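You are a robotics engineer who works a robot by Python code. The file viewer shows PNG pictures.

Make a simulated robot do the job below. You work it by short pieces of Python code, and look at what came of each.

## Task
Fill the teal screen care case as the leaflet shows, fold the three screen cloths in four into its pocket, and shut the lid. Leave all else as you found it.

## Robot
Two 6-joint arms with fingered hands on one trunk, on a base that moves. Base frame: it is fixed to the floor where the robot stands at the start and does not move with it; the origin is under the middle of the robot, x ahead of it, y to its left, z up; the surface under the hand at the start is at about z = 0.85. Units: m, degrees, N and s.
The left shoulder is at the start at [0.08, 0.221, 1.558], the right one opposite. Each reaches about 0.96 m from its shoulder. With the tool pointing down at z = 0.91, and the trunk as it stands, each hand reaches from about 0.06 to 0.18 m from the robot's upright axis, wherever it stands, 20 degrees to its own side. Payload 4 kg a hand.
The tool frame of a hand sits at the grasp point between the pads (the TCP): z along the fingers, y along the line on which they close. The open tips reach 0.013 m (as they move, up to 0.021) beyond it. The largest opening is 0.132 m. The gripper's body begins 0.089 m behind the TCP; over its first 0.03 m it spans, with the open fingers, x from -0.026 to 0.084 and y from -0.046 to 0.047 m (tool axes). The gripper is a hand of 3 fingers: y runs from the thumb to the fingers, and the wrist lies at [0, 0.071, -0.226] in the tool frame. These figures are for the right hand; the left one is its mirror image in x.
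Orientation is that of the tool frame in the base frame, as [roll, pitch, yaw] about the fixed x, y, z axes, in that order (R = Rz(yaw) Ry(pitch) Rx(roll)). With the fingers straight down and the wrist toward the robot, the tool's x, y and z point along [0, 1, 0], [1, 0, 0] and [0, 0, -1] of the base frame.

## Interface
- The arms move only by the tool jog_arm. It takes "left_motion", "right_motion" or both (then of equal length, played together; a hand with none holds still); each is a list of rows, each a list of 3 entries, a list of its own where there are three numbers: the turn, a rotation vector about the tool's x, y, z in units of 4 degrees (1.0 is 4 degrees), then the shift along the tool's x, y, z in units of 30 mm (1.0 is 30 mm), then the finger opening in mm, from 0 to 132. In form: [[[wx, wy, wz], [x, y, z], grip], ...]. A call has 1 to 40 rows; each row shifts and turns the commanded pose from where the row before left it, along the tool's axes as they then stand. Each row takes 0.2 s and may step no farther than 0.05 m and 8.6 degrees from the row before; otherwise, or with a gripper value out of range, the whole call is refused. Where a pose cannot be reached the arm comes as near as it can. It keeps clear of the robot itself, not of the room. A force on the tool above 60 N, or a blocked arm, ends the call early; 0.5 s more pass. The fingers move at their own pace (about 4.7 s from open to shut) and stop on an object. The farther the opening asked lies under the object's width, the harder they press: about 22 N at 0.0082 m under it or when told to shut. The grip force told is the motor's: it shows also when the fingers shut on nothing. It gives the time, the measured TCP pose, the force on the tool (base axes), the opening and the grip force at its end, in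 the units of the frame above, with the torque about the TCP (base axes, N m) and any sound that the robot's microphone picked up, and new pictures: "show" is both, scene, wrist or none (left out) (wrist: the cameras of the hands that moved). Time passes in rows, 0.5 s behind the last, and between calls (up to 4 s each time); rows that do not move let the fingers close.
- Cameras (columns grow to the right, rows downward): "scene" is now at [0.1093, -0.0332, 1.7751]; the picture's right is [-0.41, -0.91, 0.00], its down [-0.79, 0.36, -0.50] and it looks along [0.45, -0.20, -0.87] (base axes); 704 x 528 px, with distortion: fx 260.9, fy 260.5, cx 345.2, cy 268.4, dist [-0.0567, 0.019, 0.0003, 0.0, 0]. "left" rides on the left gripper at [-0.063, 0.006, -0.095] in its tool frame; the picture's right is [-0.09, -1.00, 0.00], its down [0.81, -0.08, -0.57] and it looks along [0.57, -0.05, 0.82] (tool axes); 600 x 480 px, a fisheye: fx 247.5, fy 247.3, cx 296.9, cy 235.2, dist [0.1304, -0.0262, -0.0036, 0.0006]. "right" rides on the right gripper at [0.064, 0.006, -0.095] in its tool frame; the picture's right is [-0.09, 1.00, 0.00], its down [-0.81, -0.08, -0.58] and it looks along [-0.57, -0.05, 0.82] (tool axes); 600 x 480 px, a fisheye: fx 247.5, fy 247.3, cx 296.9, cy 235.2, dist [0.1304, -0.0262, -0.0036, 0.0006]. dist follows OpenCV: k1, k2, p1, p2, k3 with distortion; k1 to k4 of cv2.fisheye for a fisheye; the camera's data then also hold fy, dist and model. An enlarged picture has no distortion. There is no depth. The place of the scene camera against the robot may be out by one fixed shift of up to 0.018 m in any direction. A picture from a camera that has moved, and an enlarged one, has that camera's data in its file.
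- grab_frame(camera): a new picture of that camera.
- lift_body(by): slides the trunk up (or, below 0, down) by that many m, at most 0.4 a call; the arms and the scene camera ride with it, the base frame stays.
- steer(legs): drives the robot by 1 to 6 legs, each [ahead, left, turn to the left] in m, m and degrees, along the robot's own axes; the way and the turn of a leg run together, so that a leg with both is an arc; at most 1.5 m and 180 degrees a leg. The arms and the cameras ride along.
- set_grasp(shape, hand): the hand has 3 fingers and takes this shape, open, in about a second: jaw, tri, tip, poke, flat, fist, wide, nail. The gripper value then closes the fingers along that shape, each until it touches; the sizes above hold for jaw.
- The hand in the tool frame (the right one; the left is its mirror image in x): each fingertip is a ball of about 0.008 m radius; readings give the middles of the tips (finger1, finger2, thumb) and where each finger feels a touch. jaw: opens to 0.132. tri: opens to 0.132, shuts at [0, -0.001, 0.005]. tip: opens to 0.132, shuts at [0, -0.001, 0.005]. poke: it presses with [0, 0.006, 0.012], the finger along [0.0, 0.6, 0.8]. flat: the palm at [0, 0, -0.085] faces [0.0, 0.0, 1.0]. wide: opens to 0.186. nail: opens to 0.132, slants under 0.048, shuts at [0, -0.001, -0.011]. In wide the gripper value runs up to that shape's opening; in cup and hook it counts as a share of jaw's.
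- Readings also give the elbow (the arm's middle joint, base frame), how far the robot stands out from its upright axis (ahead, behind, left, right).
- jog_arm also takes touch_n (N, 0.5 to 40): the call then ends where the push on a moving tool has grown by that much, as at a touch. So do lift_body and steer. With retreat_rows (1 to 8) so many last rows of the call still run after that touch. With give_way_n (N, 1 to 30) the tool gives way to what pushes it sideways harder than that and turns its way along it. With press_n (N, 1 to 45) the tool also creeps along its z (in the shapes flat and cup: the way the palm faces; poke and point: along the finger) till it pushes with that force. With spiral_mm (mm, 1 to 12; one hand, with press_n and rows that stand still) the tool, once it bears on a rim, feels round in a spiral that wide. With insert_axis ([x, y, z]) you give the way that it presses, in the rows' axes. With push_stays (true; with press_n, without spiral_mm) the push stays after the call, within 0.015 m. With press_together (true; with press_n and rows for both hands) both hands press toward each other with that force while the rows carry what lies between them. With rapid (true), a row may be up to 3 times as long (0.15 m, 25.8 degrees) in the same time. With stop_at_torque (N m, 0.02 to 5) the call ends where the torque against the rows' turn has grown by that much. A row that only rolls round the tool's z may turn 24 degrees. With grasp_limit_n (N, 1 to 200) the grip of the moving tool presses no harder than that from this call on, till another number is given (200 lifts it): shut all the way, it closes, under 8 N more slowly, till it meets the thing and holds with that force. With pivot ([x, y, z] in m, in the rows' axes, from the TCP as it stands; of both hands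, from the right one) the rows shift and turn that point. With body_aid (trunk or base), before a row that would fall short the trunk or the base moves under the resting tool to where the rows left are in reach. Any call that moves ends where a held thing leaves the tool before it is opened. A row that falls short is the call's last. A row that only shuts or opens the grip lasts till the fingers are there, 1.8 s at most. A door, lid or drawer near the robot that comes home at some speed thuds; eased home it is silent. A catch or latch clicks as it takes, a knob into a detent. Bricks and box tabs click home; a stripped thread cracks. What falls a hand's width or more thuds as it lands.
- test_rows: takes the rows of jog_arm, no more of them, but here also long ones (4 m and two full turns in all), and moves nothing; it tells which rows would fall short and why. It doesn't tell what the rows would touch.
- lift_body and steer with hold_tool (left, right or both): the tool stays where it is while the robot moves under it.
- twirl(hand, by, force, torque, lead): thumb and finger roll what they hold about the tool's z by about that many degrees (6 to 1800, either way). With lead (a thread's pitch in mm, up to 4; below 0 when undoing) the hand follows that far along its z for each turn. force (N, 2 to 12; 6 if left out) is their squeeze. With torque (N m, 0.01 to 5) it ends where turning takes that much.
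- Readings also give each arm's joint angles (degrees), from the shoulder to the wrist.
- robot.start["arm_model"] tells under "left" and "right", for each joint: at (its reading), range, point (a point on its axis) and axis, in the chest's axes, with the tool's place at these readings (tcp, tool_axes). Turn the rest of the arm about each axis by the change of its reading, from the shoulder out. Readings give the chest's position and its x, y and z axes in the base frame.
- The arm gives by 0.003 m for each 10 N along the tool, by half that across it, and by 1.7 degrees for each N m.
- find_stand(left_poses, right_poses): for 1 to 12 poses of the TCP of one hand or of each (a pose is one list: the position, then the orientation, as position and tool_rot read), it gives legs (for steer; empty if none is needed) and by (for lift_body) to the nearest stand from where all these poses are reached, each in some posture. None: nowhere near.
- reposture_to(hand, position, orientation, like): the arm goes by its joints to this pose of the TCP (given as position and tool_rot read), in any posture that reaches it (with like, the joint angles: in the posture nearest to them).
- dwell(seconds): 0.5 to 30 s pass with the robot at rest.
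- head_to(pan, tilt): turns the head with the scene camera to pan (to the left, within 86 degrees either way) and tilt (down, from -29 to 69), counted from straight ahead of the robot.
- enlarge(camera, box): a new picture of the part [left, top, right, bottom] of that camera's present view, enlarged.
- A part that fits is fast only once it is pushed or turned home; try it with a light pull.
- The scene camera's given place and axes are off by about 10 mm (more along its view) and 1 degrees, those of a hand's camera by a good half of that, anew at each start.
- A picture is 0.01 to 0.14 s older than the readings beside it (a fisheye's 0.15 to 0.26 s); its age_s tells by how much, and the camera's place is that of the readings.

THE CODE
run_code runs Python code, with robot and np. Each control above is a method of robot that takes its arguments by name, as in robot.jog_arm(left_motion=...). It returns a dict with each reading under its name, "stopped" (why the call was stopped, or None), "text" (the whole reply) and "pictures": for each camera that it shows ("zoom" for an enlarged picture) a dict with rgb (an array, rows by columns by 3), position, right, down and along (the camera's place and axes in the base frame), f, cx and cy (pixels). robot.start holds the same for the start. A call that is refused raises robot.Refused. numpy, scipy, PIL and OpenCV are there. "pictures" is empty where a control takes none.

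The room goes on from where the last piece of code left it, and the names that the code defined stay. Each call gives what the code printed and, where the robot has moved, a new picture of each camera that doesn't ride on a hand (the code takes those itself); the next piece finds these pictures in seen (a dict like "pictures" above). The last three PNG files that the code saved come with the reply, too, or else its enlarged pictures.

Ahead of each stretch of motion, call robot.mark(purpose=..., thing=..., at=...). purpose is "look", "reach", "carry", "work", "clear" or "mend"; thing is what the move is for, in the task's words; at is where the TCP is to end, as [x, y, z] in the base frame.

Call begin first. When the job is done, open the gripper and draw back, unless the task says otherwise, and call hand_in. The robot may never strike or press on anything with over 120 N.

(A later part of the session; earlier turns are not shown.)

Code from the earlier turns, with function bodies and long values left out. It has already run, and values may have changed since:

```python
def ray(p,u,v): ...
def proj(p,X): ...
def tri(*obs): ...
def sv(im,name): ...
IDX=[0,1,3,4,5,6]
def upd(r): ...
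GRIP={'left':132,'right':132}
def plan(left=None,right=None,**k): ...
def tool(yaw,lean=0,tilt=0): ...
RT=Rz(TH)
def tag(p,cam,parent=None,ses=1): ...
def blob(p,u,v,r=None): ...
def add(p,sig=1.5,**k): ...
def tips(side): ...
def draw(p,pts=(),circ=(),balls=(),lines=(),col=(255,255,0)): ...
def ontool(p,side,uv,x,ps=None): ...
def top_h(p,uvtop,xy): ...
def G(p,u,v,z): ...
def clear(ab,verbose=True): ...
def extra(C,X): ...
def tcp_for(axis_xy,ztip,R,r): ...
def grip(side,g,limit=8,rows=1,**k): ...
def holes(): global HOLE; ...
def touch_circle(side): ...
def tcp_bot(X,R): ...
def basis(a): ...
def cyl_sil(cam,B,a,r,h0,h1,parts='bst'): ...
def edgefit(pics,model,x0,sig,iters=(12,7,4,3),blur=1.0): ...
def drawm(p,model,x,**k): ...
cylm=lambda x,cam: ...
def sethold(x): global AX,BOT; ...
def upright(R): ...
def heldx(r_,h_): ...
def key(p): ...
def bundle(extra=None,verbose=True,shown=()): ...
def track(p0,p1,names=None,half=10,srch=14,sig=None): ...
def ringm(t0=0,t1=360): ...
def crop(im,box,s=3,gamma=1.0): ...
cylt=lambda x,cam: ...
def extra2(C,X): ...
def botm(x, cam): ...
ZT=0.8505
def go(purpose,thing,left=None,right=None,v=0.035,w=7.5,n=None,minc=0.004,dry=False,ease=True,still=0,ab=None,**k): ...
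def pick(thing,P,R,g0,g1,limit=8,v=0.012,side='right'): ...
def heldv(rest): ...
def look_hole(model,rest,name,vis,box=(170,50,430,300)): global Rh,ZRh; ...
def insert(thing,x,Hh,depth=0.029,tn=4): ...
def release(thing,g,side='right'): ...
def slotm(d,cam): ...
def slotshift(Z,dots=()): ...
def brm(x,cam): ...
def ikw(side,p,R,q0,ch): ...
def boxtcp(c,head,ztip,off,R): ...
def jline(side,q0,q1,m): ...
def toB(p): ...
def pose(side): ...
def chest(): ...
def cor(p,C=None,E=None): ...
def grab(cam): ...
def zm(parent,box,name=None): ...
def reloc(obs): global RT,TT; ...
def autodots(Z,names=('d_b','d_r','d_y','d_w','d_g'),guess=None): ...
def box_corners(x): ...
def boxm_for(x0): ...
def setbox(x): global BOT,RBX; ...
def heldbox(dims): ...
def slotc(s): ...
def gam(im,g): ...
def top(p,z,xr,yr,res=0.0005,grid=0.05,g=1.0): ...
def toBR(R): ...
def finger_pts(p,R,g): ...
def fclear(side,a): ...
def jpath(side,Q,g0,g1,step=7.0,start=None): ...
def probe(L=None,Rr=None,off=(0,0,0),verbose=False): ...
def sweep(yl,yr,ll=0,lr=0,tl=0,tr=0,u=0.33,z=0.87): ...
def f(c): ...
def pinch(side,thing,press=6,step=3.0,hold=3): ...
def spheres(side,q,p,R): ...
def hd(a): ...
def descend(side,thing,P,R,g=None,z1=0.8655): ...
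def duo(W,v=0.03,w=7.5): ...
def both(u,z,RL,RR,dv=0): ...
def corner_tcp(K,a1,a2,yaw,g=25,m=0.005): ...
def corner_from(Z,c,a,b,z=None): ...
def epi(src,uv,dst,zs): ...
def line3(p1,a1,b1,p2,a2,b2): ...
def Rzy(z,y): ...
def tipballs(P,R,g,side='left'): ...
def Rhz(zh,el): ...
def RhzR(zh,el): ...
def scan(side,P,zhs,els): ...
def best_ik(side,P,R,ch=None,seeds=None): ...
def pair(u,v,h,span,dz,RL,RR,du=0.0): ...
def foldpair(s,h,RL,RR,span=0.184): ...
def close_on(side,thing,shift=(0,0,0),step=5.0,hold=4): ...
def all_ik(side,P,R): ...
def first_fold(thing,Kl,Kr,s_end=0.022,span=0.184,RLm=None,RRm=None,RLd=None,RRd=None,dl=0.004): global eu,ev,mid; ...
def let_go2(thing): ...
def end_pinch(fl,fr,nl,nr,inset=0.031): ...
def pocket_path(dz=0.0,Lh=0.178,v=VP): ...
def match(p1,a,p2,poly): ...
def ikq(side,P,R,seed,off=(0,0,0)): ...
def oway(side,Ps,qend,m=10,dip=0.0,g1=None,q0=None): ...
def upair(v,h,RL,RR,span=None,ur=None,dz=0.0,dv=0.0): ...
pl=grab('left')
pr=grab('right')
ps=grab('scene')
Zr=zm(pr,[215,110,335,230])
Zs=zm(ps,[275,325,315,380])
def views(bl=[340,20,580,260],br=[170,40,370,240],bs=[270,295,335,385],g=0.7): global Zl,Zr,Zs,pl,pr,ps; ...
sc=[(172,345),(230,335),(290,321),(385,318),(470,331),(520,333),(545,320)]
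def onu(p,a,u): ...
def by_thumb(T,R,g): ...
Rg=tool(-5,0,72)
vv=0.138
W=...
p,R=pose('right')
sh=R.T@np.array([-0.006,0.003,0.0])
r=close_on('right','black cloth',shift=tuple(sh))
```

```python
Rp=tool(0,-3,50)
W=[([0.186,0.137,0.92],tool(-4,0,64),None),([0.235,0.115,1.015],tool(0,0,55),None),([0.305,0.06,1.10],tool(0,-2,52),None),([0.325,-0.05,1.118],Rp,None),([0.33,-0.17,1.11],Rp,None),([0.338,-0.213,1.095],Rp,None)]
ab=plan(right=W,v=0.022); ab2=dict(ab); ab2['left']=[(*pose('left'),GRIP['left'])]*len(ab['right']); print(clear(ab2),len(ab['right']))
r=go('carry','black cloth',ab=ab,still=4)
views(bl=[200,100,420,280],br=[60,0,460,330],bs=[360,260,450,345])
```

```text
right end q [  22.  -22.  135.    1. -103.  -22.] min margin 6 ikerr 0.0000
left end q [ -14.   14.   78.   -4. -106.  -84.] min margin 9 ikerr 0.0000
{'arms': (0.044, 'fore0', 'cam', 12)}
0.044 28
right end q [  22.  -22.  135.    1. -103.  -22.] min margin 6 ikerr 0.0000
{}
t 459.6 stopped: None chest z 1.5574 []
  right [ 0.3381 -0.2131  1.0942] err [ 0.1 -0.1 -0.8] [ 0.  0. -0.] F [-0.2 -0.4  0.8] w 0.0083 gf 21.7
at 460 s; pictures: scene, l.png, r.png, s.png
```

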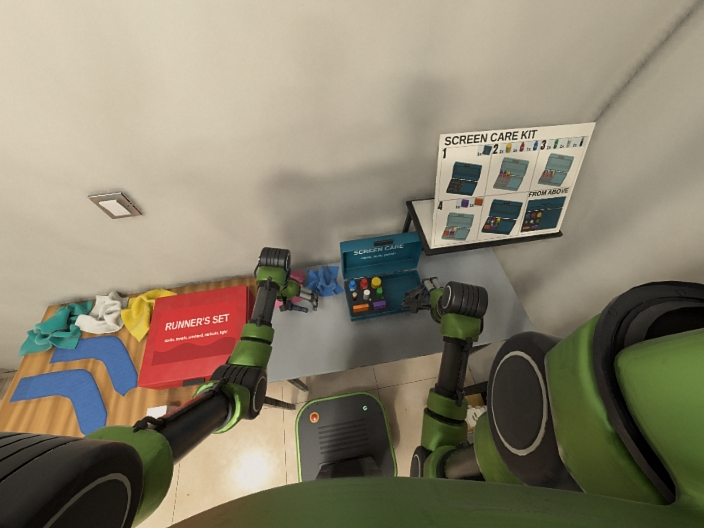

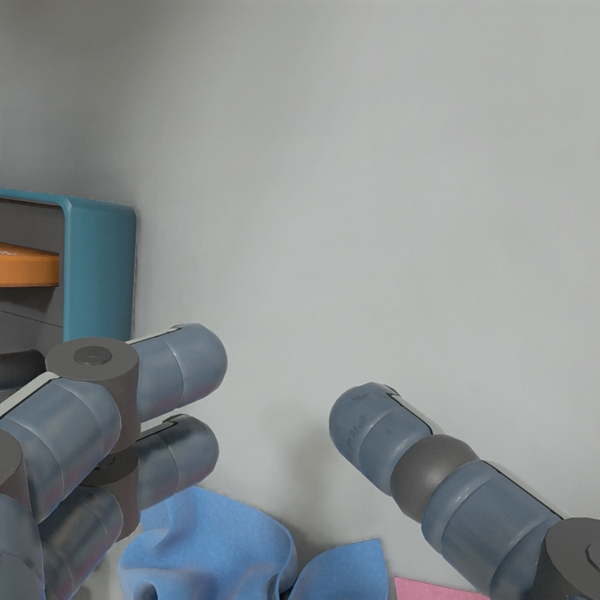

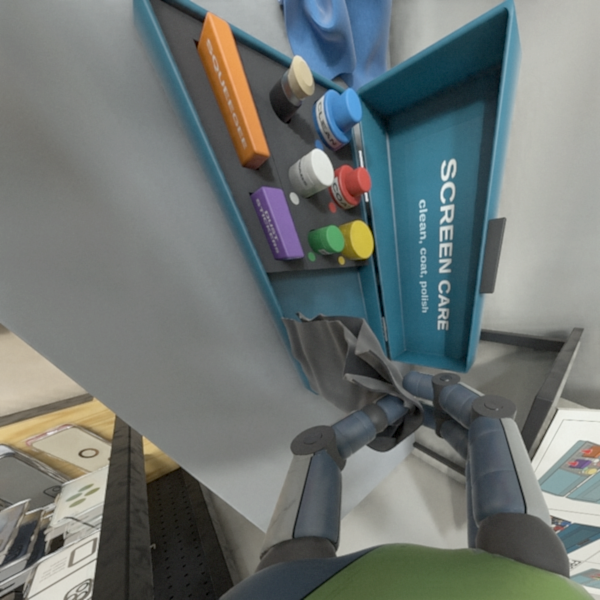

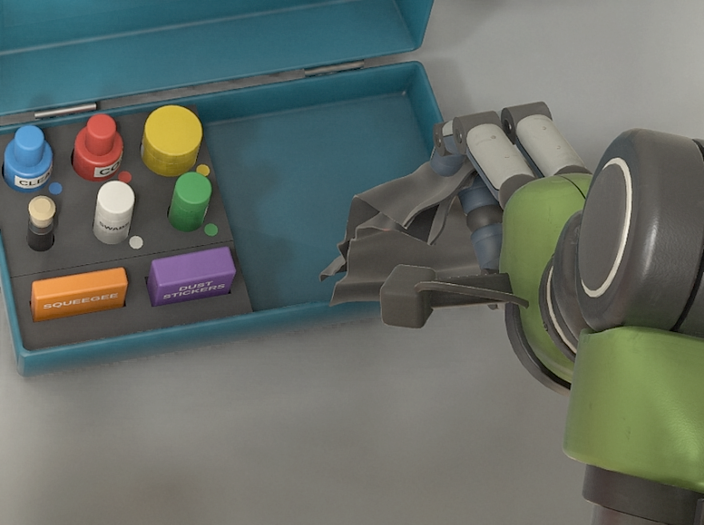

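```python
Zr=zm(pr,[200,160,340,280]); Zs=zm(ps,[390,275,435,320])
print(proj(cor(pl),np.array([[0.34,-0.2,1.09],[0.36,-0.2,0.92]])))
c=proj(cor(pl),np.array([0.35,-0.2,0.99]))[0]; Zl=zm(pl,[int(max(0,c[0]-75)),int(c[1]-70),int(c[0]+75),int(c[1]+70)])
sv(gam(Zl['rgb'],0.7),'l.png'); sv(gam(Zr['rgb'],0.7),'r.png'); sv(gam(Zs['rgb'],0.7),'s.png')
```

```text
[[ -9.5147 129.2901]
 [115.4438 140.17  ]]
at 460 s; pictures: l.png, r.png, s.png
```

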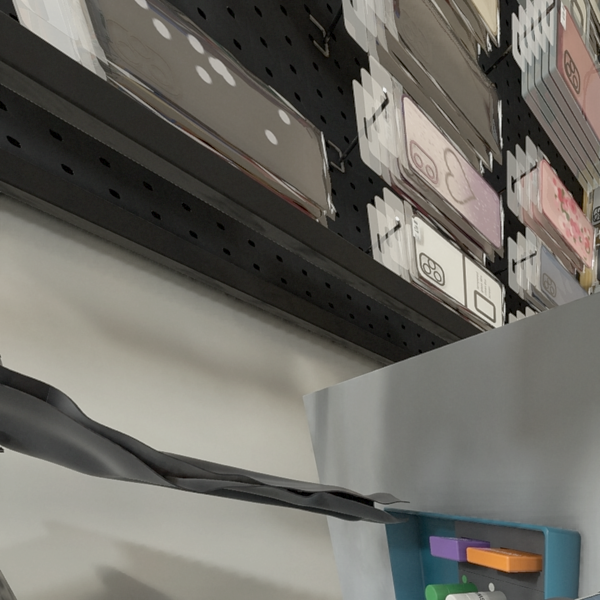

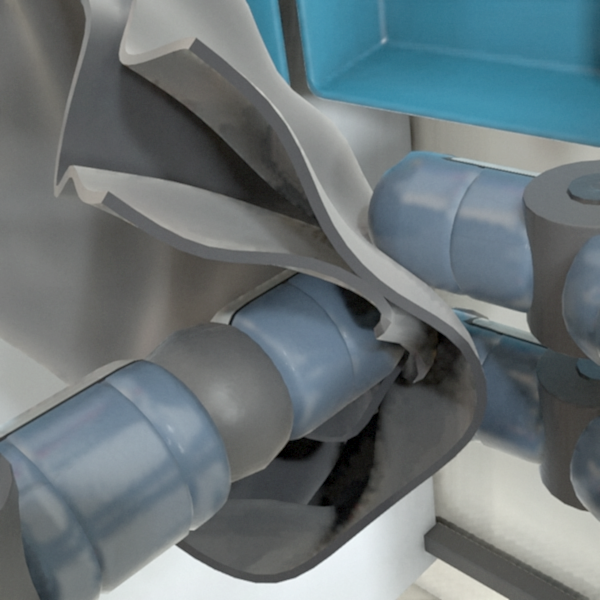

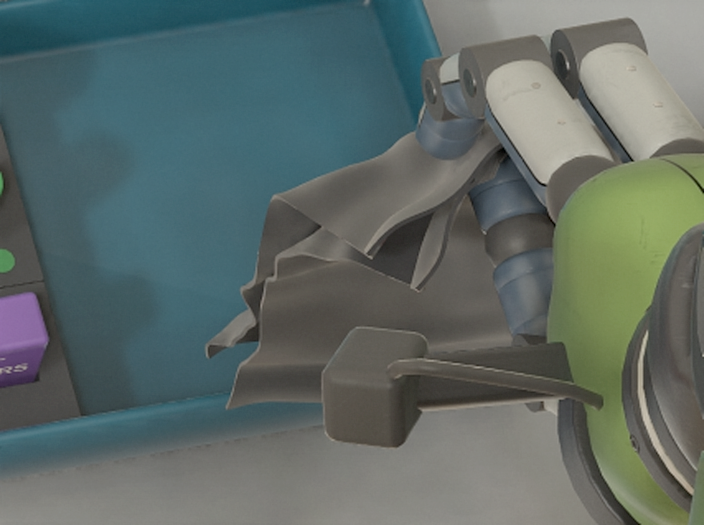

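```python
print(tri((cor(Zl),411,502),(cor(Zs),228,408)),tri((cor(Zl),408,519),(cor(Zs),207,354)))
Zr2=zm(pr,[200,170,280,250]); sv(gam(Zr2['rgb'],0.7),'r.png')
print([G(Zs,530,408,z).round(3) for z in (0.91,0.92,0.93)])
Zr0=zm(pr,[60,0,460,330])
for a in [(284,318),(297,315),(312,392),(330,402)]: print(a,[G(Zr0,*a,z).round(3) for z in (0.91,0.92)])
print('pocket',[G(Zs,*a,0.892).round(3) for a in [(80,415),(228,393),(410,30),(20,25)]])
```

```text
(array([ 0.3502, -0.1827,  0.901 ]), [0.0018, 0.0018]) (array([ 0.3669, -0.1793,  0.9067]), [0.0019, 0.0019])
[array([ 0.33 , -0.272,  0.91 ]), array([ 0.327, -0.268,  0.92 ]), array([ 0.324, -0.265,  0.93 ])]
(284, 318) [array([ 0.35 , -0.182,  0.91 ]), array([ 0.347, -0.18 ,  0.92 ])]
(297, 315) [array([ 0.365, -0.181,  0.91 ]), array([ 0.361, -0.18 ,  0.92 ])]
(312, 392) [array([ 0.347, -0.275,  0.91 ]), array([ 0.344, -0.27 ,  0.92 ])]
(330, 402) [array([ 0.366, -0.303,  0.91 ]), array([ 0.362, -0.297,  0.92 ])]
pocket [array([ 0.357, -0.138,  0.892]), array([ 0.356, -0.186,  0.892]), array([ 0.474, -0.282,  0.892]), array([ 0.497, -0.152,  0.892])]
at 460 s; pictures: r.png
```

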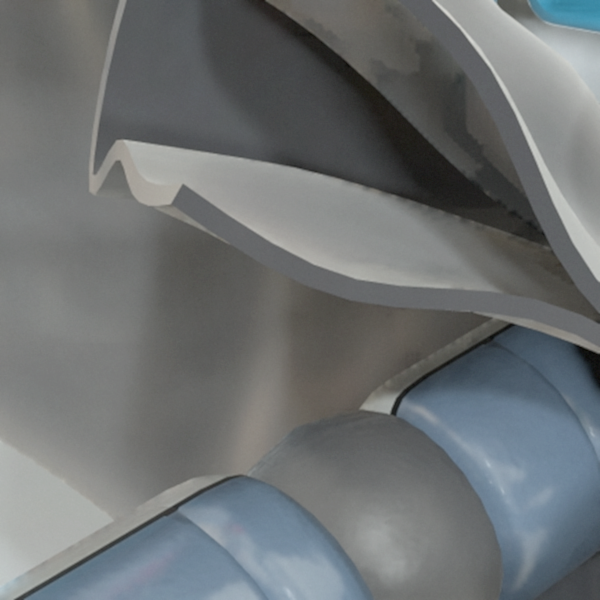

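```python
vp=-0.197
W=[([0.327,vp-0.003,1.086],Rp,None),([0.336,vp,1.069],Rp,None),([0.375,vp,1.061],Rp,None),([0.41,vp,1.036],Rp,None),([0.445,vp,0.998],tool(0,-3,52),None)]
r=go('work','black cloth',right=W,v=0.011,still=2)
c=proj(cor(pl),np.array([0.41,-0.2,0.92]))[0]
views(bl=[int(max(0,c[0]-60)),int(c[1]-60),int(c[0]+60),int(c[1]+60)],br=[80,80,380,330],bs=[370,265,440,325])
```

```text
right end q [ 13. -10. 108.  -0. -86. -13.] min margin 12 ikerr 0.0000
{('right', 'shelf'): (0.018, 'pip', 10)}
t 464.2 stopped: None chest z 1.5574 []
  right [ 0.4447 -0.1971  0.9982] err [-0.3 -0.1  0.2] [-0.2  0.5 -0.3] F [-0.3 -0.7  1.3] w 0.0083 gf 22.0
at 464 s; pictures: scene, l.png, r.png, s.png
```

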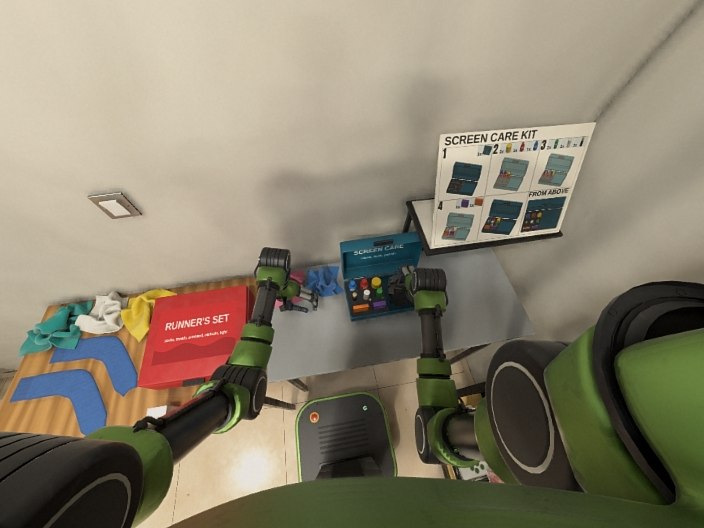

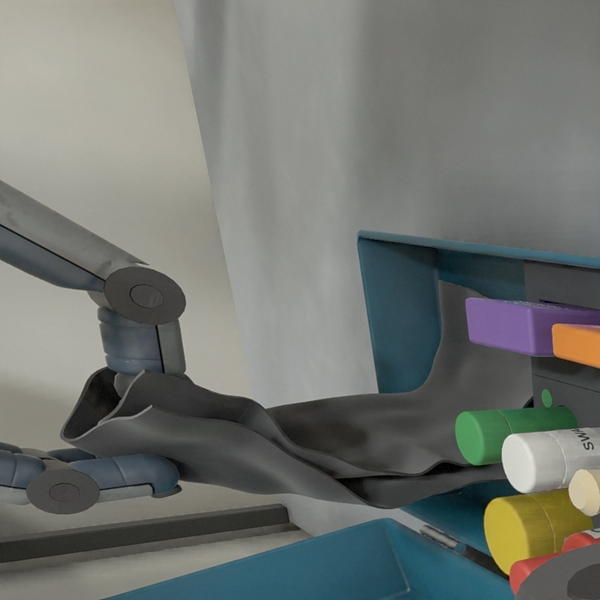

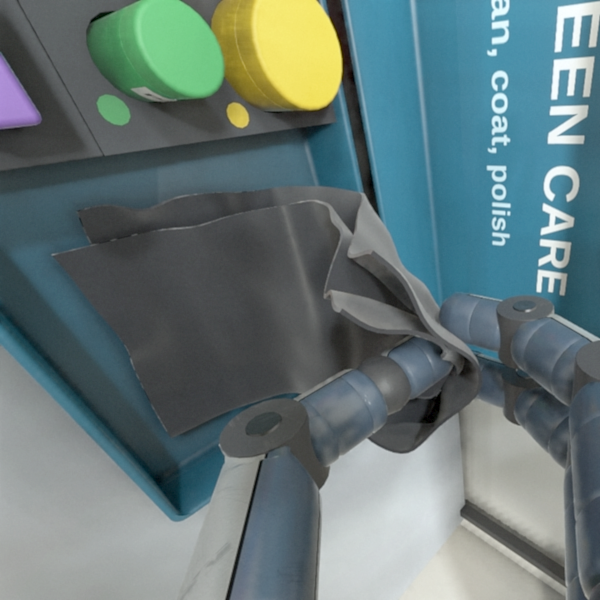

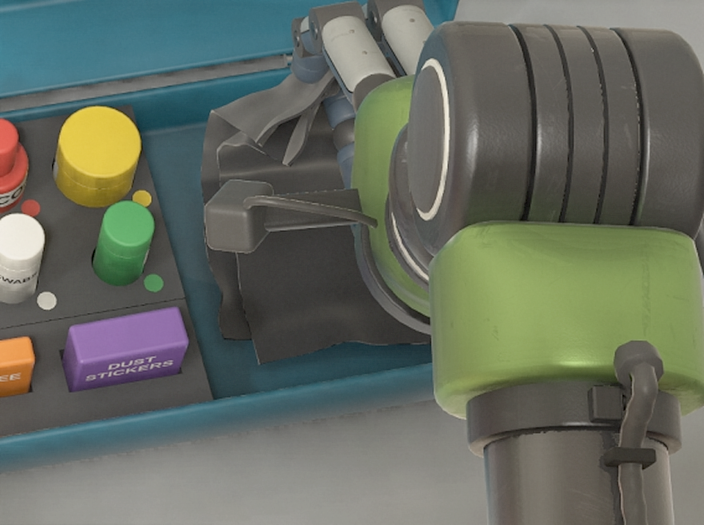

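```python
for a in [(52,255),(80,212),(130,355),(173,437),(200,228),(200,195)]: print(a,G(Zr,*a,0.859).round(3))
print(tri((cor(Zr),52,255),(cor(Zs),259,363)),tri((cor(Zr),80,212),(cor(Zs),220,337)),tri((cor(Zr),173,437),(cor(Zl),440,280)))
print(tips('right'))
print('held corners',tri((cor(Zr),327,292),(cor(Zs),288,165)),tri((cor(Zr),350,252),(cor(Zs),258,145)))
```

```text
(52, 255) [ 0.382 -0.171  0.859]
(80, 212) [ 0.397 -0.159  0.859]
(130, 355) [ 0.384 -0.218  0.859]
(173, 437) [ 0.379 -0.268  0.859]
(200, 228) [ 0.435 -0.175  0.859]
(200, 195) [ 0.441 -0.162  0.859]
(array([ 0.3821, -0.171 ,  0.8569]), [0.0002, 0.0002]) (array([ 0.3984, -0.159 ,  0.852 ]), [0.001, 0.001]) (array([ 0.3807, -0.2665,  0.8614]), [0.0021, 0.0021])
[[ 0.4513 -0.1852  1.0015]
 [ 0.452  -0.2096  1.0036]
 [ 0.4413 -0.1976  0.9935]]
held corners (array([ 0.4209, -0.1729,  0.9748]), [0.0005, 0.0005]) (array([ 0.4288, -0.1621,  0.9798]), [0.0002, 0.0002])
at 464 s; pictures: none, as the robot has not moved
```

```python
vp=-0.203
W=[([0.466,-0.199,0.968],tool(0,-3,53),None),([0.473,-0.2,0.946],tool(0,-3,52),None),([0.455,vp,0.929],tool(0,-3,45),None),([0.423,vp-0.002,0.907],tool(0,-4,35),None)]
r=go('work','black cloth',right=W,v=0.009,still=2,minc=0.002)
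views(bl=[int(max(0,c[0]-60)),int(c[1]-60),int(c[0]+60),int(c[1]+60)],br=[120,60,460,360],bs=[370,265,440,325])
```

```text
right end q [ 12.  -3.  91.  -5. -92. -11.] min margin 23 ikerr 0.0000
{('right', 'shelf'): (0.01, 'wrist', 16), ('right', 'case'): (0.009, 'thumbIP', 16), ('right', 'items'): (0.041, 'cam', 16)}
t 467.9 stopped: None chest z 1.5574 []
  right [ 0.4238 -0.205   0.907 ] err [0.8 0.  0. ] [ 0.1 -0.3  0.3] F [ 0.3 -0.5  0.1] w 0.0083 gf 22.5
at 468 s; pictures: scene, l.png, r.png, s.png
```

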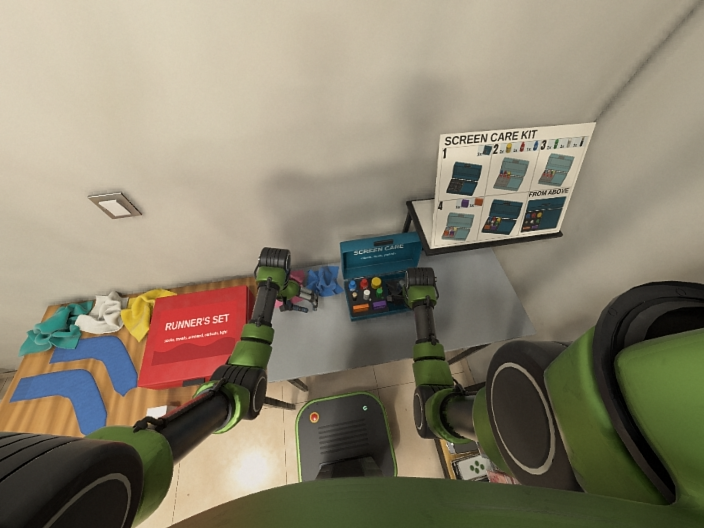

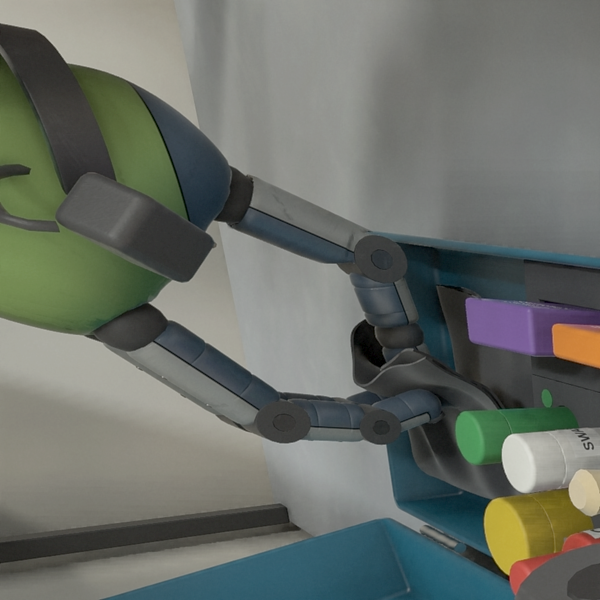

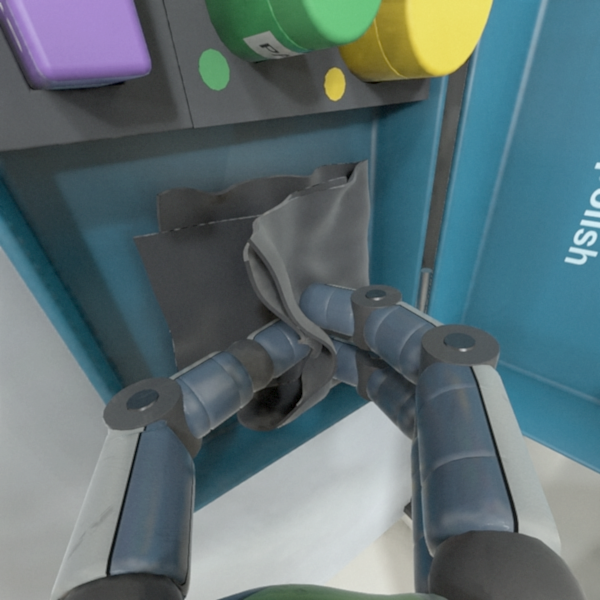

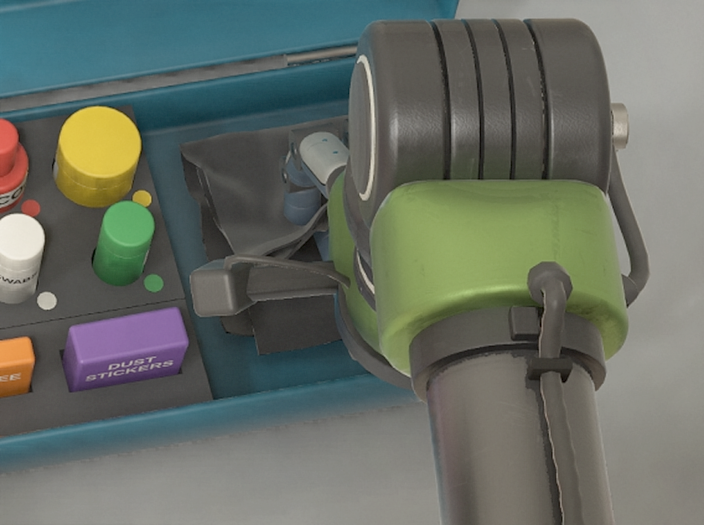

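```python
print('fold',tri((cor(Zr),367,160),(cor(Zs),183,145)),G(Zr,367,160,0.868),G(Zr,370,280,0.868))
print('held',tri((cor(Zr),247,245),(cor(Zs),240,255)))
print('ends',G(Zr,134,237,0.859),G(Zr,157,193,0.857))
```

```text
fold (array([ 0.4869, -0.1594,  0.8702]), [0.0004, 0.0004]) [ 0.4888 -0.1594  0.868 ] [ 0.4951 -0.2206  0.868 ]
held (array([ 0.3938, -0.152 ,  0.9448]), [0.0034, 0.0034])
ends [ 0.3853 -0.1714  0.859 ] [ 0.398  -0.1593  0.857 ]
at 468 s; pictures: none, as the robot has not moved
```

```python
p,R=pose('right')
robot.mark(purpose='clear',thing='black cloth',at=toB(p))
ab={'right':[(p+[-0.002,0,0.002],R,20.0),(p+[-0.004,0,0.004],R,20.0),(p+[-0.005,0,0.005],R,20.0),(p+[-0.006,0,0.006],R,20.0)]}
r=go('clear','black cloth',ab=ab,minc=0.002)
r=go('clear','black cloth',right=[([0.40,vp,0.917],tool(0,-4,38),24),([0.372,vp,0.93],tool(0,-3,44),26),([0.345,vp+0.02,0.985],tool(0,-3,48),28)],v=0.01,still=2,minc=0.002)
views(bl=[int(max(0,c[0]-60)),int(c[1]-60),int(c[0]+60),int(c[1]+60)],br=[150,60,390,300],bs=[370,265,440,325])
```

```text
right end q [ 12.  -4.  93.  -5. -93. -12.] min margin 22 ikerr 0.0000
{('right', 'shelf'): (0.012, 'wrist', 1), ('right', 'case'): (0.011, 'thumbIP', 1), ('right', 'items'): (0.043, 'cam', 1)}
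t 469.3 stopped: None chest z 1.5574 []
  right [ 0.4177 -0.2046  0.9128] err [-0.   0.4 -0.2] [0. 0. 0.] F [ 0.7 -0.8 -0.2] w 0.0205 gf 0.0
right end q [ 14. -23. 118.  -1. -86. -14.] min margin 23 ikerr 0.0000
{('right', 'shelf'): (0.022, 'wrist', 1), ('right', 'case'): (0.015, 'thumbIP', 1), ('right', 'items'): (0.047, 'cam', 1)}
t 472.4 stopped: None chest z 1.5574 []
  right [ 0.3447 -0.1834  0.9848] err [-0.3 -0.4 -0.2] [ 0.1 -0.  -0. ] F [ 0.1 -1.   0.7] w 0.0271 gf 0.0
at 472 s; pictures: scene, l.png, r.png, s.png
```

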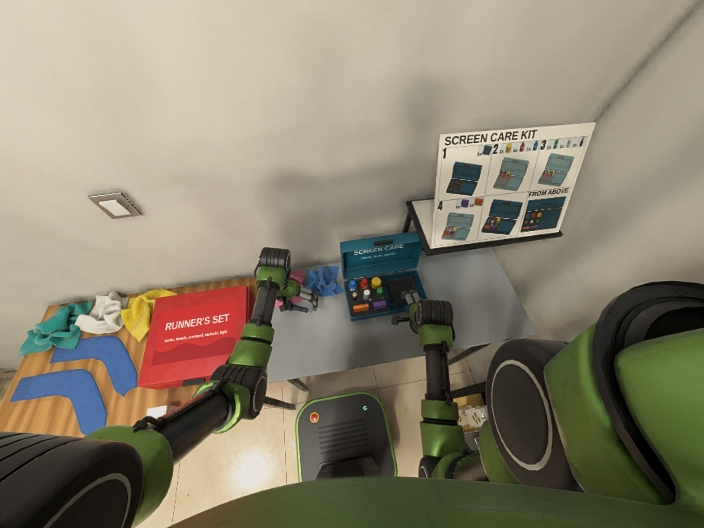

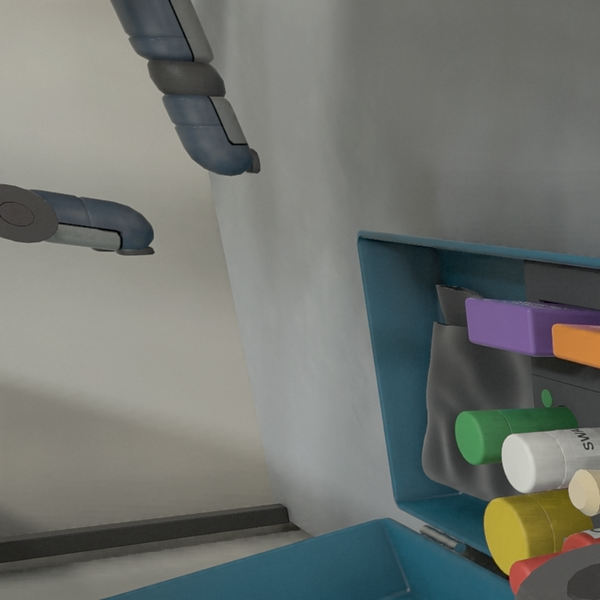

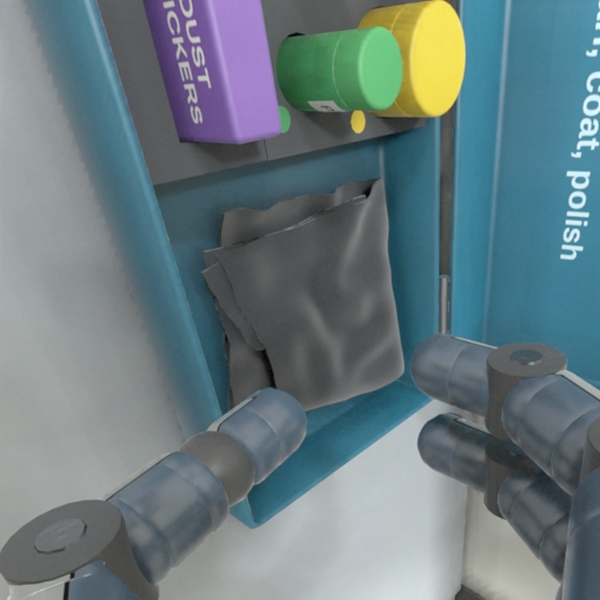

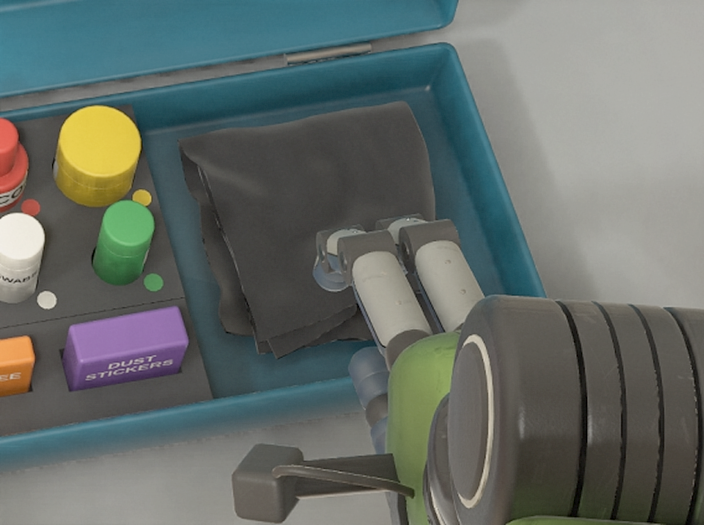

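```python
Zs=zm(ps,[290,255,360,310]); sv(Zs['rgb'],'s.png'); Zl=zm(pl,[170,200,400,400]); sv(Zl['rgb'],'l.png')
sv(top(Zs,ZT+0.003,(0.42,0.64),(-0.02,0.22),res=0.0004,grid=0.02),'t.png')
```

```text
at 472 s; pictures: s.png, l.png, t.png
```

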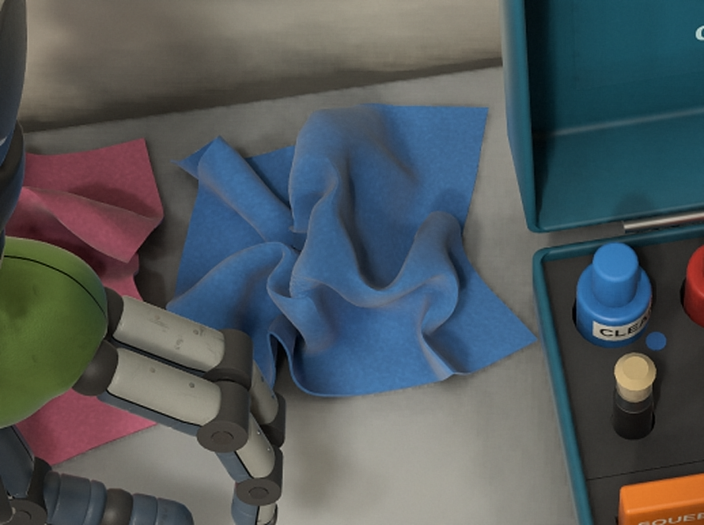

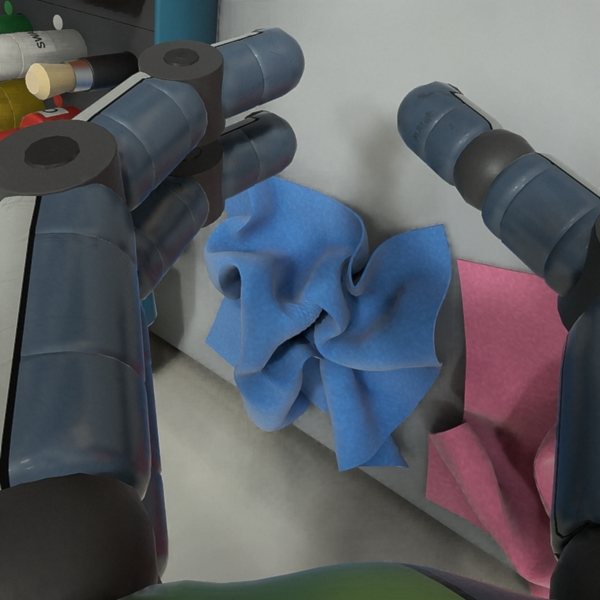

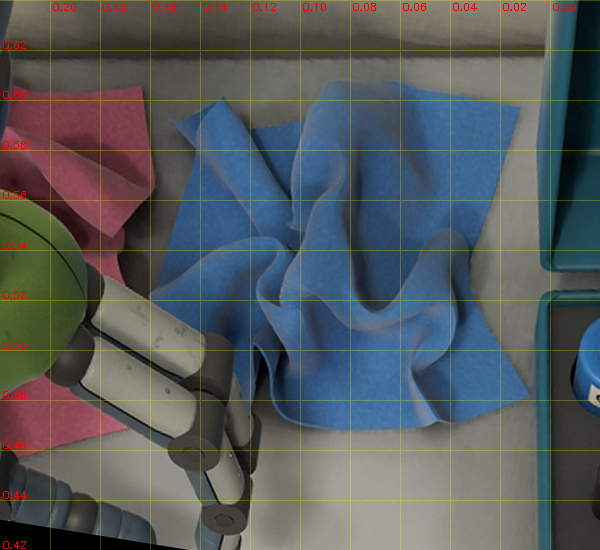

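```python
Zd=zm(pl,[290,260,370,340]); sv(Zd['rgb'],'l.png')
KD,a1,a2=corner_from(Zl,(444,224),(385,240),(450,265))
for a in [(400,234),(375,250),(357,275),(449,280),(437,320),(440,365)]: print(a,G(Zl,*a,ZT+0.002).round(3),G(Zl,*a,ZT+0.012).round(3))
for yaw in (0,15,30): print(yaw,all_ik('left',[0.485,0.135,0.866],tool(yaw)),all_ik('left',[0.485,0.135,0.90],tool(yaw)))
```

```text
corner [0.4641 0.1459 0.8515] [-52.7  20.8]
(400, 234) [0.477 0.128 0.852] [0.471 0.131 0.862]
(375, 250) [0.49  0.117 0.852] [0.483 0.121 0.862]
(357, 275) [0.507 0.11  0.852] [0.5   0.115 0.862]
(449, 280) [0.488 0.154 0.852] [0.482 0.156 0.862]
(437, 320) [0.51  0.153 0.852] [0.503 0.155 0.862]
(440, 365) [0.532 0.159 0.852] [0.523 0.161 0.862]
0 [] []
15 [] [[-17, 47, 12, 20, -95, 27], [-17, 47, 12, -160, 95, -153]]
30 [] [[-16, 39, 29, 28, -97, 42], [-16, 39, 29, -152, 97, -138]]
at 472 s; pictures: l.png
```

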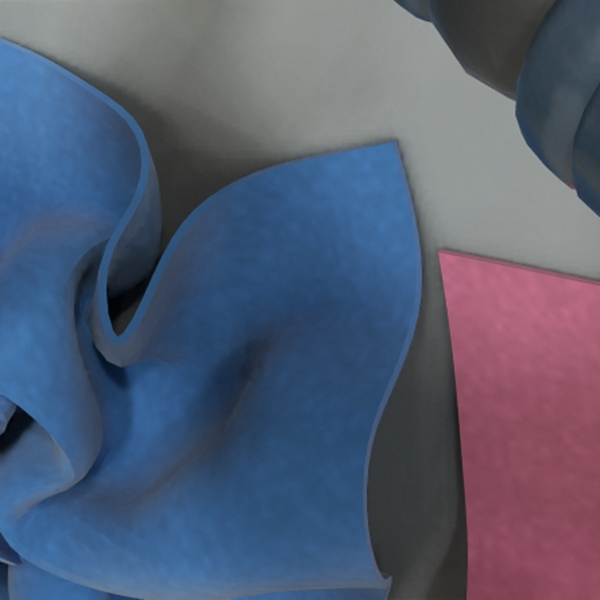

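```python
Pq=corner_tcp(KD,-53,19,28,g=26,m=0.005); print(Pq)
Rq=tool(28); B_=tipballs(np.r_[Pq[:2],0.8655],Rq,26); print([b[0].round(3) for b in B_])
pts=[np.r_[b[0][:2],ZT+0.003] for b in B_]
sv(draw(Zd,pts=pts,circ=[(p_,0.008) for p_ in pts]),'l.png')
print(all_ik('left',Pq,Rq))
```

```text
pinch 0.026 from edge 1, 0.020 from edge 2
[0.5024 0.1378 0.864 ]
[array([0.515, 0.158, 0.86 ]), array([0.527, 0.137, 0.86 ]), array([0.484, 0.128, 0.862])]
[]
at 472 s; pictures: l.png
```

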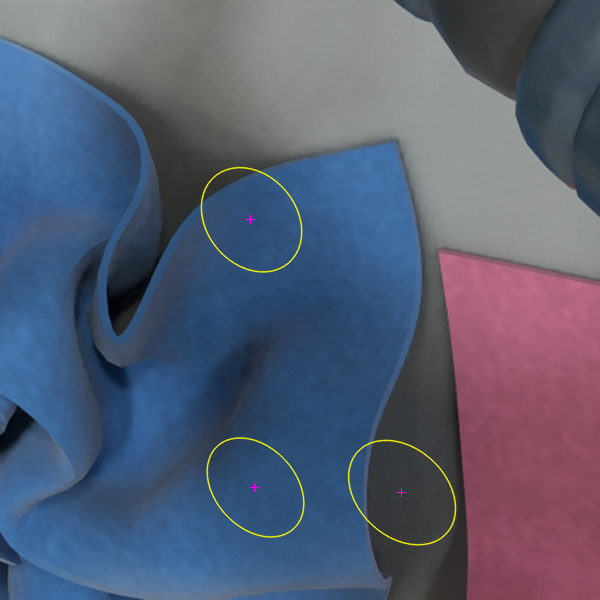

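```python
Pq=np.array([0.4995,0.137,0.8655]); Rq=tool(18)
for dz in (-0.03,-0.045,-0.06):
    off=np.array([0,0,dz])
    print(dz,[(ikq('left',Pq+[0,0,h],R_,[-17,40,25,20,-100,30],off)[0][IDX].round().tolist(),round(ikq('left',Pq+[0,0,h],R_,[-17,40,25,20,-100,30],off)[1],3)) for h,R_ in [(-0.005,Rq),(0.015,Rq),(0.035,tool(18,0,8))]])
```

```text
-0.03 [([-16.0, 47.0, 12.0, 21.0, -92.0, 29.0], np.float64(0.013)), ([-16.0, 49.0, 12.0, 21.0, -95.0, 29.0], np.float64(0.003)), ([-18.0, 33.0, 47.0, 19.0, -106.0, 37.0], np.float64(0.0))]
-0.045 [([-16.0, 48.0, 12.0, 21.0, -94.0, 29.0], np.float64(0.006)), ([-16.0, 43.0, 25.0, 22.0, -102.0, 32.0], np.float64(0.0)), ([-18.0, 32.0, 51.0, 19.0, -109.0, 38.0], np.float64(0.0))]
-0.06 [([-16.0, 45.0, 20.0, 22.0, -100.0, 31.0], np.float64(0.0)), ([-16.0, 40.0, 34.0, 22.0, -108.0, 35.0], np.float64(0.0)), ([-18.0, 31.0, 55.0, 20.0, -112.0, 39.0], np.float64(0.0))]
at 472 s; pictures: none, as the robot has not moved
```

```python
DZ=0.065
Rw=Rhz(22,20); Pw=np.array([0.245,0.05,1.005])
print(all_ik('right',Pw,Rw))
qr,e=ikq('right',Pw,Rw,[-60,-30,100,-30,-40,120]); print(qr[IDX].round(),e)
Rh=tool(18,0,9); Ph=Pq+[-0.004,0,0.036+DZ]
ql,e=ikq('left',Ph,Rh,[-18,31,55,20,-112,39]); print(ql[IDX].round(),e)
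WR=oway('right',[pose('right')[0],[0.29,-0.08,1.005],Pw],qr,m=6,g1=22); WR[-1]=(Pw,Rw,22)
WL=oway('left',[pose('left')[0],[0.45,0.145,0.97],Ph],ql,m=6,g1=26); WL[-1]=(Ph,Rh,26)
ab=plan(left=WL,right=WR)
go('reach','blue cloth',ab=ab,dry=True)
```

```text
[[-17, -42, 108, 92, -44, -5]]
[-19. -42. 107. -85.  43. 172.] 0.006170332667561035
[ -18.   29.   59.   19. -113.   40.] 1.4842710185669953e-11
left end q [ -18.   29.   59.   19. -113.   40.] min margin 0 ikerr 0.0069
right end q [-19. -42. 107. -85.  43. 172.] min margin 0 ikerr 0.0503
{('left', 'lid'): (0.043, 'cam', 25), ('left', 'wall'): (0.049, 'wrist', 25)}
right hand would fall short: row 17, 18, 19, 20 (row 17: joint 6 at its end (1 is at the shoulder); short by 0.01 m and 8.0 degrees; another posture of the arm reaches the last pose; with body_aid the robot looks for a place from which the rows are in reach)
left fingertips at the last pose, as now bent (base frame): [[0.529, 0.017, 0.965], [0.528, 0.041, 0.965], [0.489, 0.025, 0.959]]
right fingertips at the last pose, as now bent (base frame): [[0.258, -0.023, 1.015], [0.251, -0.025, 0.992], [0.246, 0.02, 1.004]]
NOT RUN 0.043 25
at 472 s; pictures: scene
```

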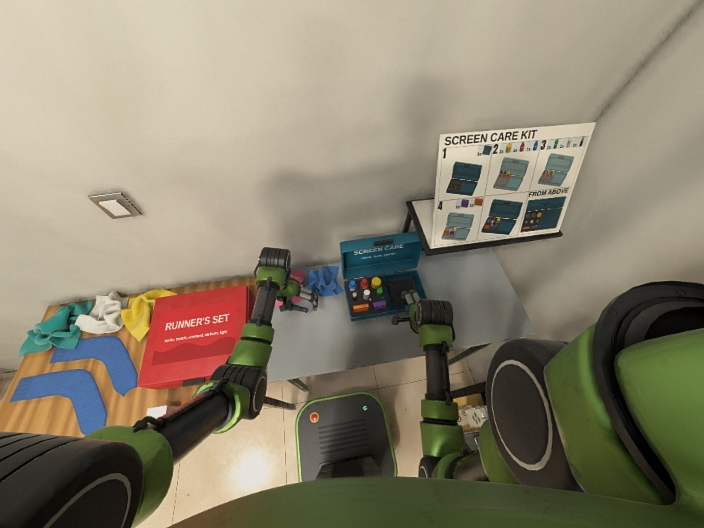

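```python
qr,e=ikq('right',Pw,Rw,[-17,-42,108,92,-44,-5]); print(qr[IDX].round(),e)
Rh=tool(18,0,11); ql,e=ikq('left',Ph,Rh,[-18,31,55,20,-112,39])
WR=oway('right',[pose('right')[0],[0.29,-0.08,1.005],Pw],qr,m=6,g1=22); WR[-1]=(Pw,Rw,22)
WL=oway('left',[pose('left')[0],[0.45,0.145,0.965],Ph],ql,m=6,g1=26,dip=8); WL[-1]=(Ph,Rh,26)
ab=plan(left=WL,right=WR)
r=go('reach','blue cloth',ab=ab)
if r:
    robot.mark(purpose='reach',thing='blue cloth',at=toB(Ph-[0,0,DZ]))
    r=upd(robot.lift_body(by=-DZ)); print(r['stopped'],pose('left')[0],pose('right')[0],r['chest position'],r['left_joint angles'],r['right_joint angles'])
    pl2=grab('left'); Zd2=zm(pl2,[220,90,460,290])
    sv(draw(Zd2,pts=pts+[KD]),'l.png')
```

```text
[-17. -42. 108.  92. -44.  -5.] 1.2776241475043447e-12
left end q [ -19.   28.   62.   18. -112.   40.] min margin 2 ikerr 0.0000
right end q [-17. -42. 108.  92. -44.  -5.] min margin 24 ikerr 0.0000
{('left', 'lid'): (0.044, 'cam', 18)}
right hand would fall short: row 2, 3, 4, 5, 6, 7, 8, 9, 10, 11, 12, 13, 14, 15, 16, 17, 18 (row 2: the arm would meet the robot's body; short by 0.004 m and 1.0 degrees; another posture of the arm reaches the last pose; with body_aid the robot looks for a place from which the rows are in reach)
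left fingertips at the last pose, as now bent (base frame): [[0.53, 0.017, 0.965], [0.528, 0.041, 0.966], [0.489, 0.025, 0.959]]
right fingertips at the last pose, as now bent (base frame): [[0.258, -0.023, 1.014], [0.251, -0.025, 0.991], [0.246, 0.02, 1.003]]
NOT RUN 0.044 18
at 472 s; pictures: scene
```

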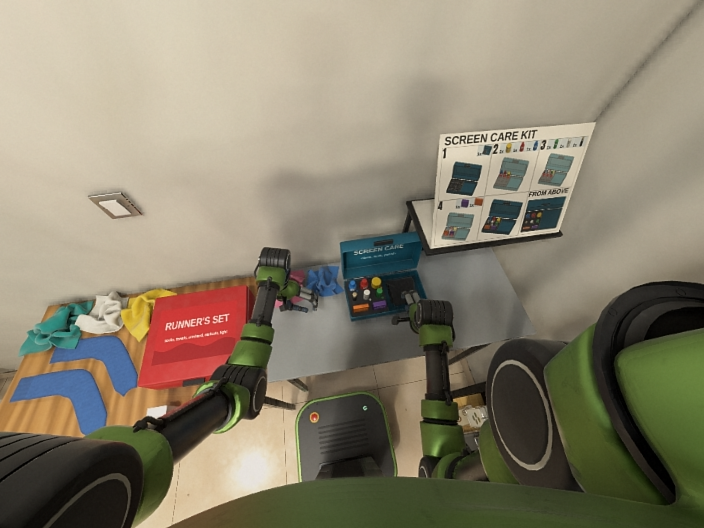

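```python
Pw=np.array([0.265,0.075,1.01]); qr,e=ikq('right',Pw,Rw,[-17,-42,108,92,-44,-5]); print(qr[IDX].round(),e)
WR=oway('right',[pose('right')[0],[0.345,-0.08,1.01],[0.32,0.02,1.012],Pw],qr,m=6,g1=22); WR[-1]=(Pw,Rw,22)
ab=plan(left=WL,right=WR)
r=go('reach','blue cloth',ab=ab)
if r:
    robot.mark(purpose='reach',thing='blue cloth',at=toB(Ph-[0,0,DZ]))
    r=upd(robot.lift_body(by=-DZ)); print(r['stopped'],pose('left')[0],pose('right')[0],r['chest position'],r['left_joint angles'],r['right_joint angles'])
    pl2=grab('left'); Zd2=zm(pl2,[220,90,460,290])
    sv(draw(Zd2,pts=pts+[KD]),'l.png')
```

```text
[-27. -38. 108.  92. -35.  -0.] 1.432391863466707e-10
left end q [ -19.   28.   62.   18. -112.   40.] min margin 2 ikerr 0.0000
right end q [-27. -38. 108.  92. -35.  -0.] min margin 28 ikerr 0.0000
{('left', 'lid'): (0.044, 'cam', 18)}
right hand would fall short: row 3, 4, 5, 6, 7, 8, 9, 10, 11, 12, 13, 14, 15, 16, 17, 18 (row 3: the arm would meet the robot's body; short by 0.004 m and 1.0 degrees; another posture of the arm reaches the last pose; with body_aid the robot looks for a place from which the rows are in reach)
left fingertips at the last pose, as now bent (base frame): [[0.53, 0.017, 0.965], [0.528, 0.041, 0.966], [0.489, 0.025, 0.959]]
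right fingertips at the last pose, as now bent (base frame): [[0.283, -0.003, 1.019], [0.276, -0.005, 0.997], [0.271, 0.04, 1.009]]
NOT RUN 0.044 18
at 472 s; pictures: scene
```

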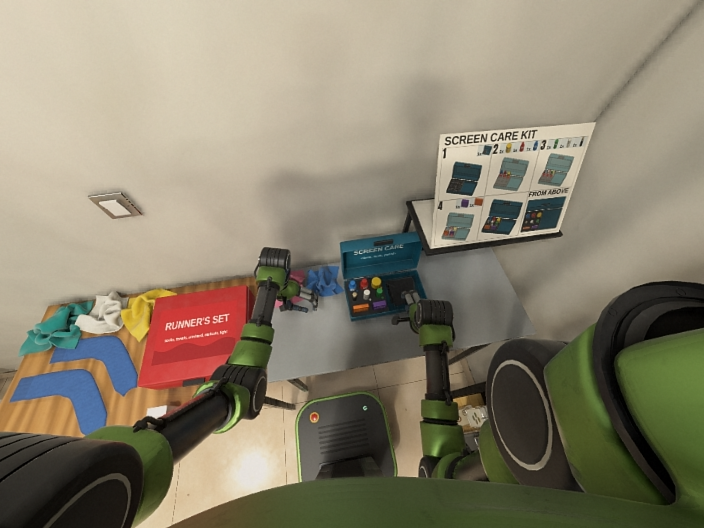

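```python
Rm=tool(0,-3,50); qm,e=ikq('right',[0.34,-0.04,1.015],Rm,[-10,-25,118,0,-86,0])
WR=[([0.35,-0.11,1.005],Rm,24),([0.34,-0.04,1.015],Rm,22)]+oway('right',[[0.34,-0.04,1.015],[0.31,0.035,1.012],Pw],qr,m=5,q0=qm)
WR[-1]=(Pw,Rw,22)
ab=plan(left=WL,right=WR)
r=go('reach','blue cloth',ab=ab)
if r:
    robot.mark(purpose='reach',thing='blue cloth',at=toB(Ph-[0,0,DZ]))
    r=upd(robot.lift_body(by=-DZ)); print(r['stopped'],pose('left')[0],pose('right')[0],r['chest position'],r['left_joint angles'],r['right_joint angles'])
    pl2=grab('left'); Zd2=zm(pl2,[220,90,460,290])
    sv(draw(Zd2,pts=pts+[KD]),'l.png')
```

```text
left end q [ -19.   28.   62.   18. -112.   40.] min margin 2 ikerr 0.0000
right end q [-27. -38. 108.  92. -35.  -0.] min margin 24 ikerr 0.0000
{('left', 'lid'): (0.044, 'cam', 19)}
t 476.9 stopped: None chest z 1.5574 []
  left [0.4954 0.1368 0.9665] err [-0.1 -0.2 -0. ] [-0.2  0.2 -0.1] F [-0.3  0.3  0.7] w 0.0254 gf 0.1
  right [0.2653 0.075  1.0095] err [ 0.3 -0.  -0.5] [-0.   0.  -0.1] F [1.6 0.2 0.7] w 0.0211 gf 0.1
None [0.4953 0.1364 0.9018] [0.2658 0.0744 0.9452] [-0.0571, 0.1177, 1.4923] [-19.1, 27.4, 0.0, 62.4, 18.5, -112.5, 40.5] [-27.2, -38.6, 0.0, 108.5, 92.2, -34.8, -0.5]
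at 478 s; pictures: scene, l.png
```

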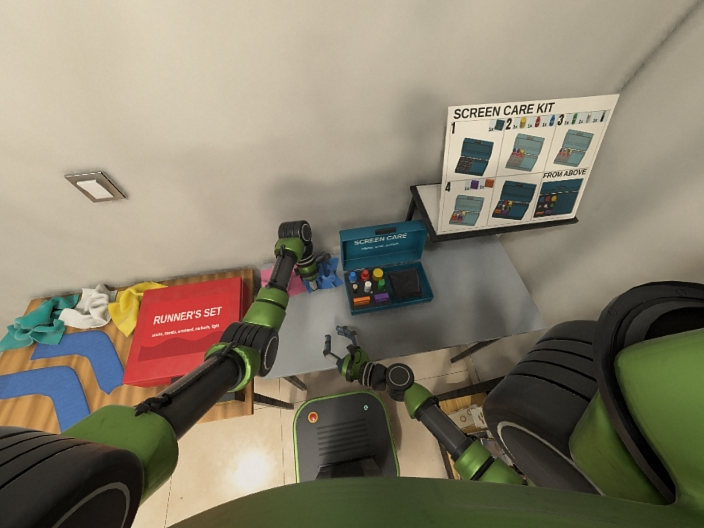

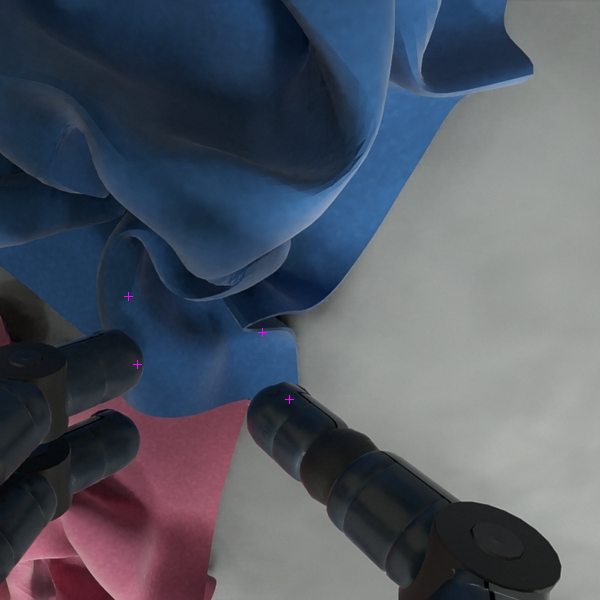

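```python
held=[(292,398),(298,375),(297,345),(285,330),(245,327),(280,315),(315,307),(350,265),(400,190),(465,97)]
side_=[(290,398),(248,400),(200,415),(160,417),(130,405),(112,370),(100,310),(105,260),(130,215)]
for a in [(330,152),(260,172),(200,205),(160,260),(135,330),(118,350),(100,310),(105,250),(145,150),(110,95)]: print('held',a,match(Zd,a,Zd2,held))
for a in [(415,220),(420,300),(395,370),(370,450),(368,520),(388,580)]: print('side',a,match(Zd,a,Zd2,side_))
sv(gam(draw(Zd2,balls=B_),0.7),'l.png')
```

```text
held (330, 152) (array([0.4661, 0.1388, 0.8581]), [0.0, 0.0])
held (260, 172) (array([0.4691, 0.1321, 0.8651]), [0.0, 0.0])
held (200, 205) (array([0.4715, 0.1285, 0.875 ]), [0.0, 0.0])
held (160, 260) (array([0.4868, 0.1211, 0.8677]), [0.0001, 0.0001])
held (135, 330) (array([0.493 , 0.1214, 0.8746]), [0.0017, 0.0017])
held (118, 350) (array([0.4939, 0.1205, 0.8782]), [0.0024, 0.0024])
held (100, 310) (array([0.4913, 0.1182, 0.8781]), [0.0, 0.0])
held (105, 250) (array([0.4752, 0.122 , 0.8879]), [0.0, 0.0])
held (145, 150) (array([0.4765, 0.1124, 0.8596]), [0.0001, 0.0001])
held (110, 95) (array([0.4731, 0.1032, 0.855 ]), [0.0002, 0.0002])
side (415, 220) (array([0.474 , 0.151 , 0.8526]), [0.0001, 0.0001])
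side (420, 300) (array([0.4821, 0.1555, 0.8578]), [0.0002, 0.0002])
side (395, 370) (array([0.4883, 0.1563, 0.8659]), [0.0001, 0.0001])
side (370, 450) (array([0.4964, 0.1572, 0.8728]), [0.0, 0.0])
side (368, 520) (array([0.5053, 0.1595, 0.8744]), [0.0001, 0.0001])
side (388, 580) (array([0.5212, 0.1609, 0.8628]), [0.0012, 0.0012])
at 478 s; pictures: l.png
```

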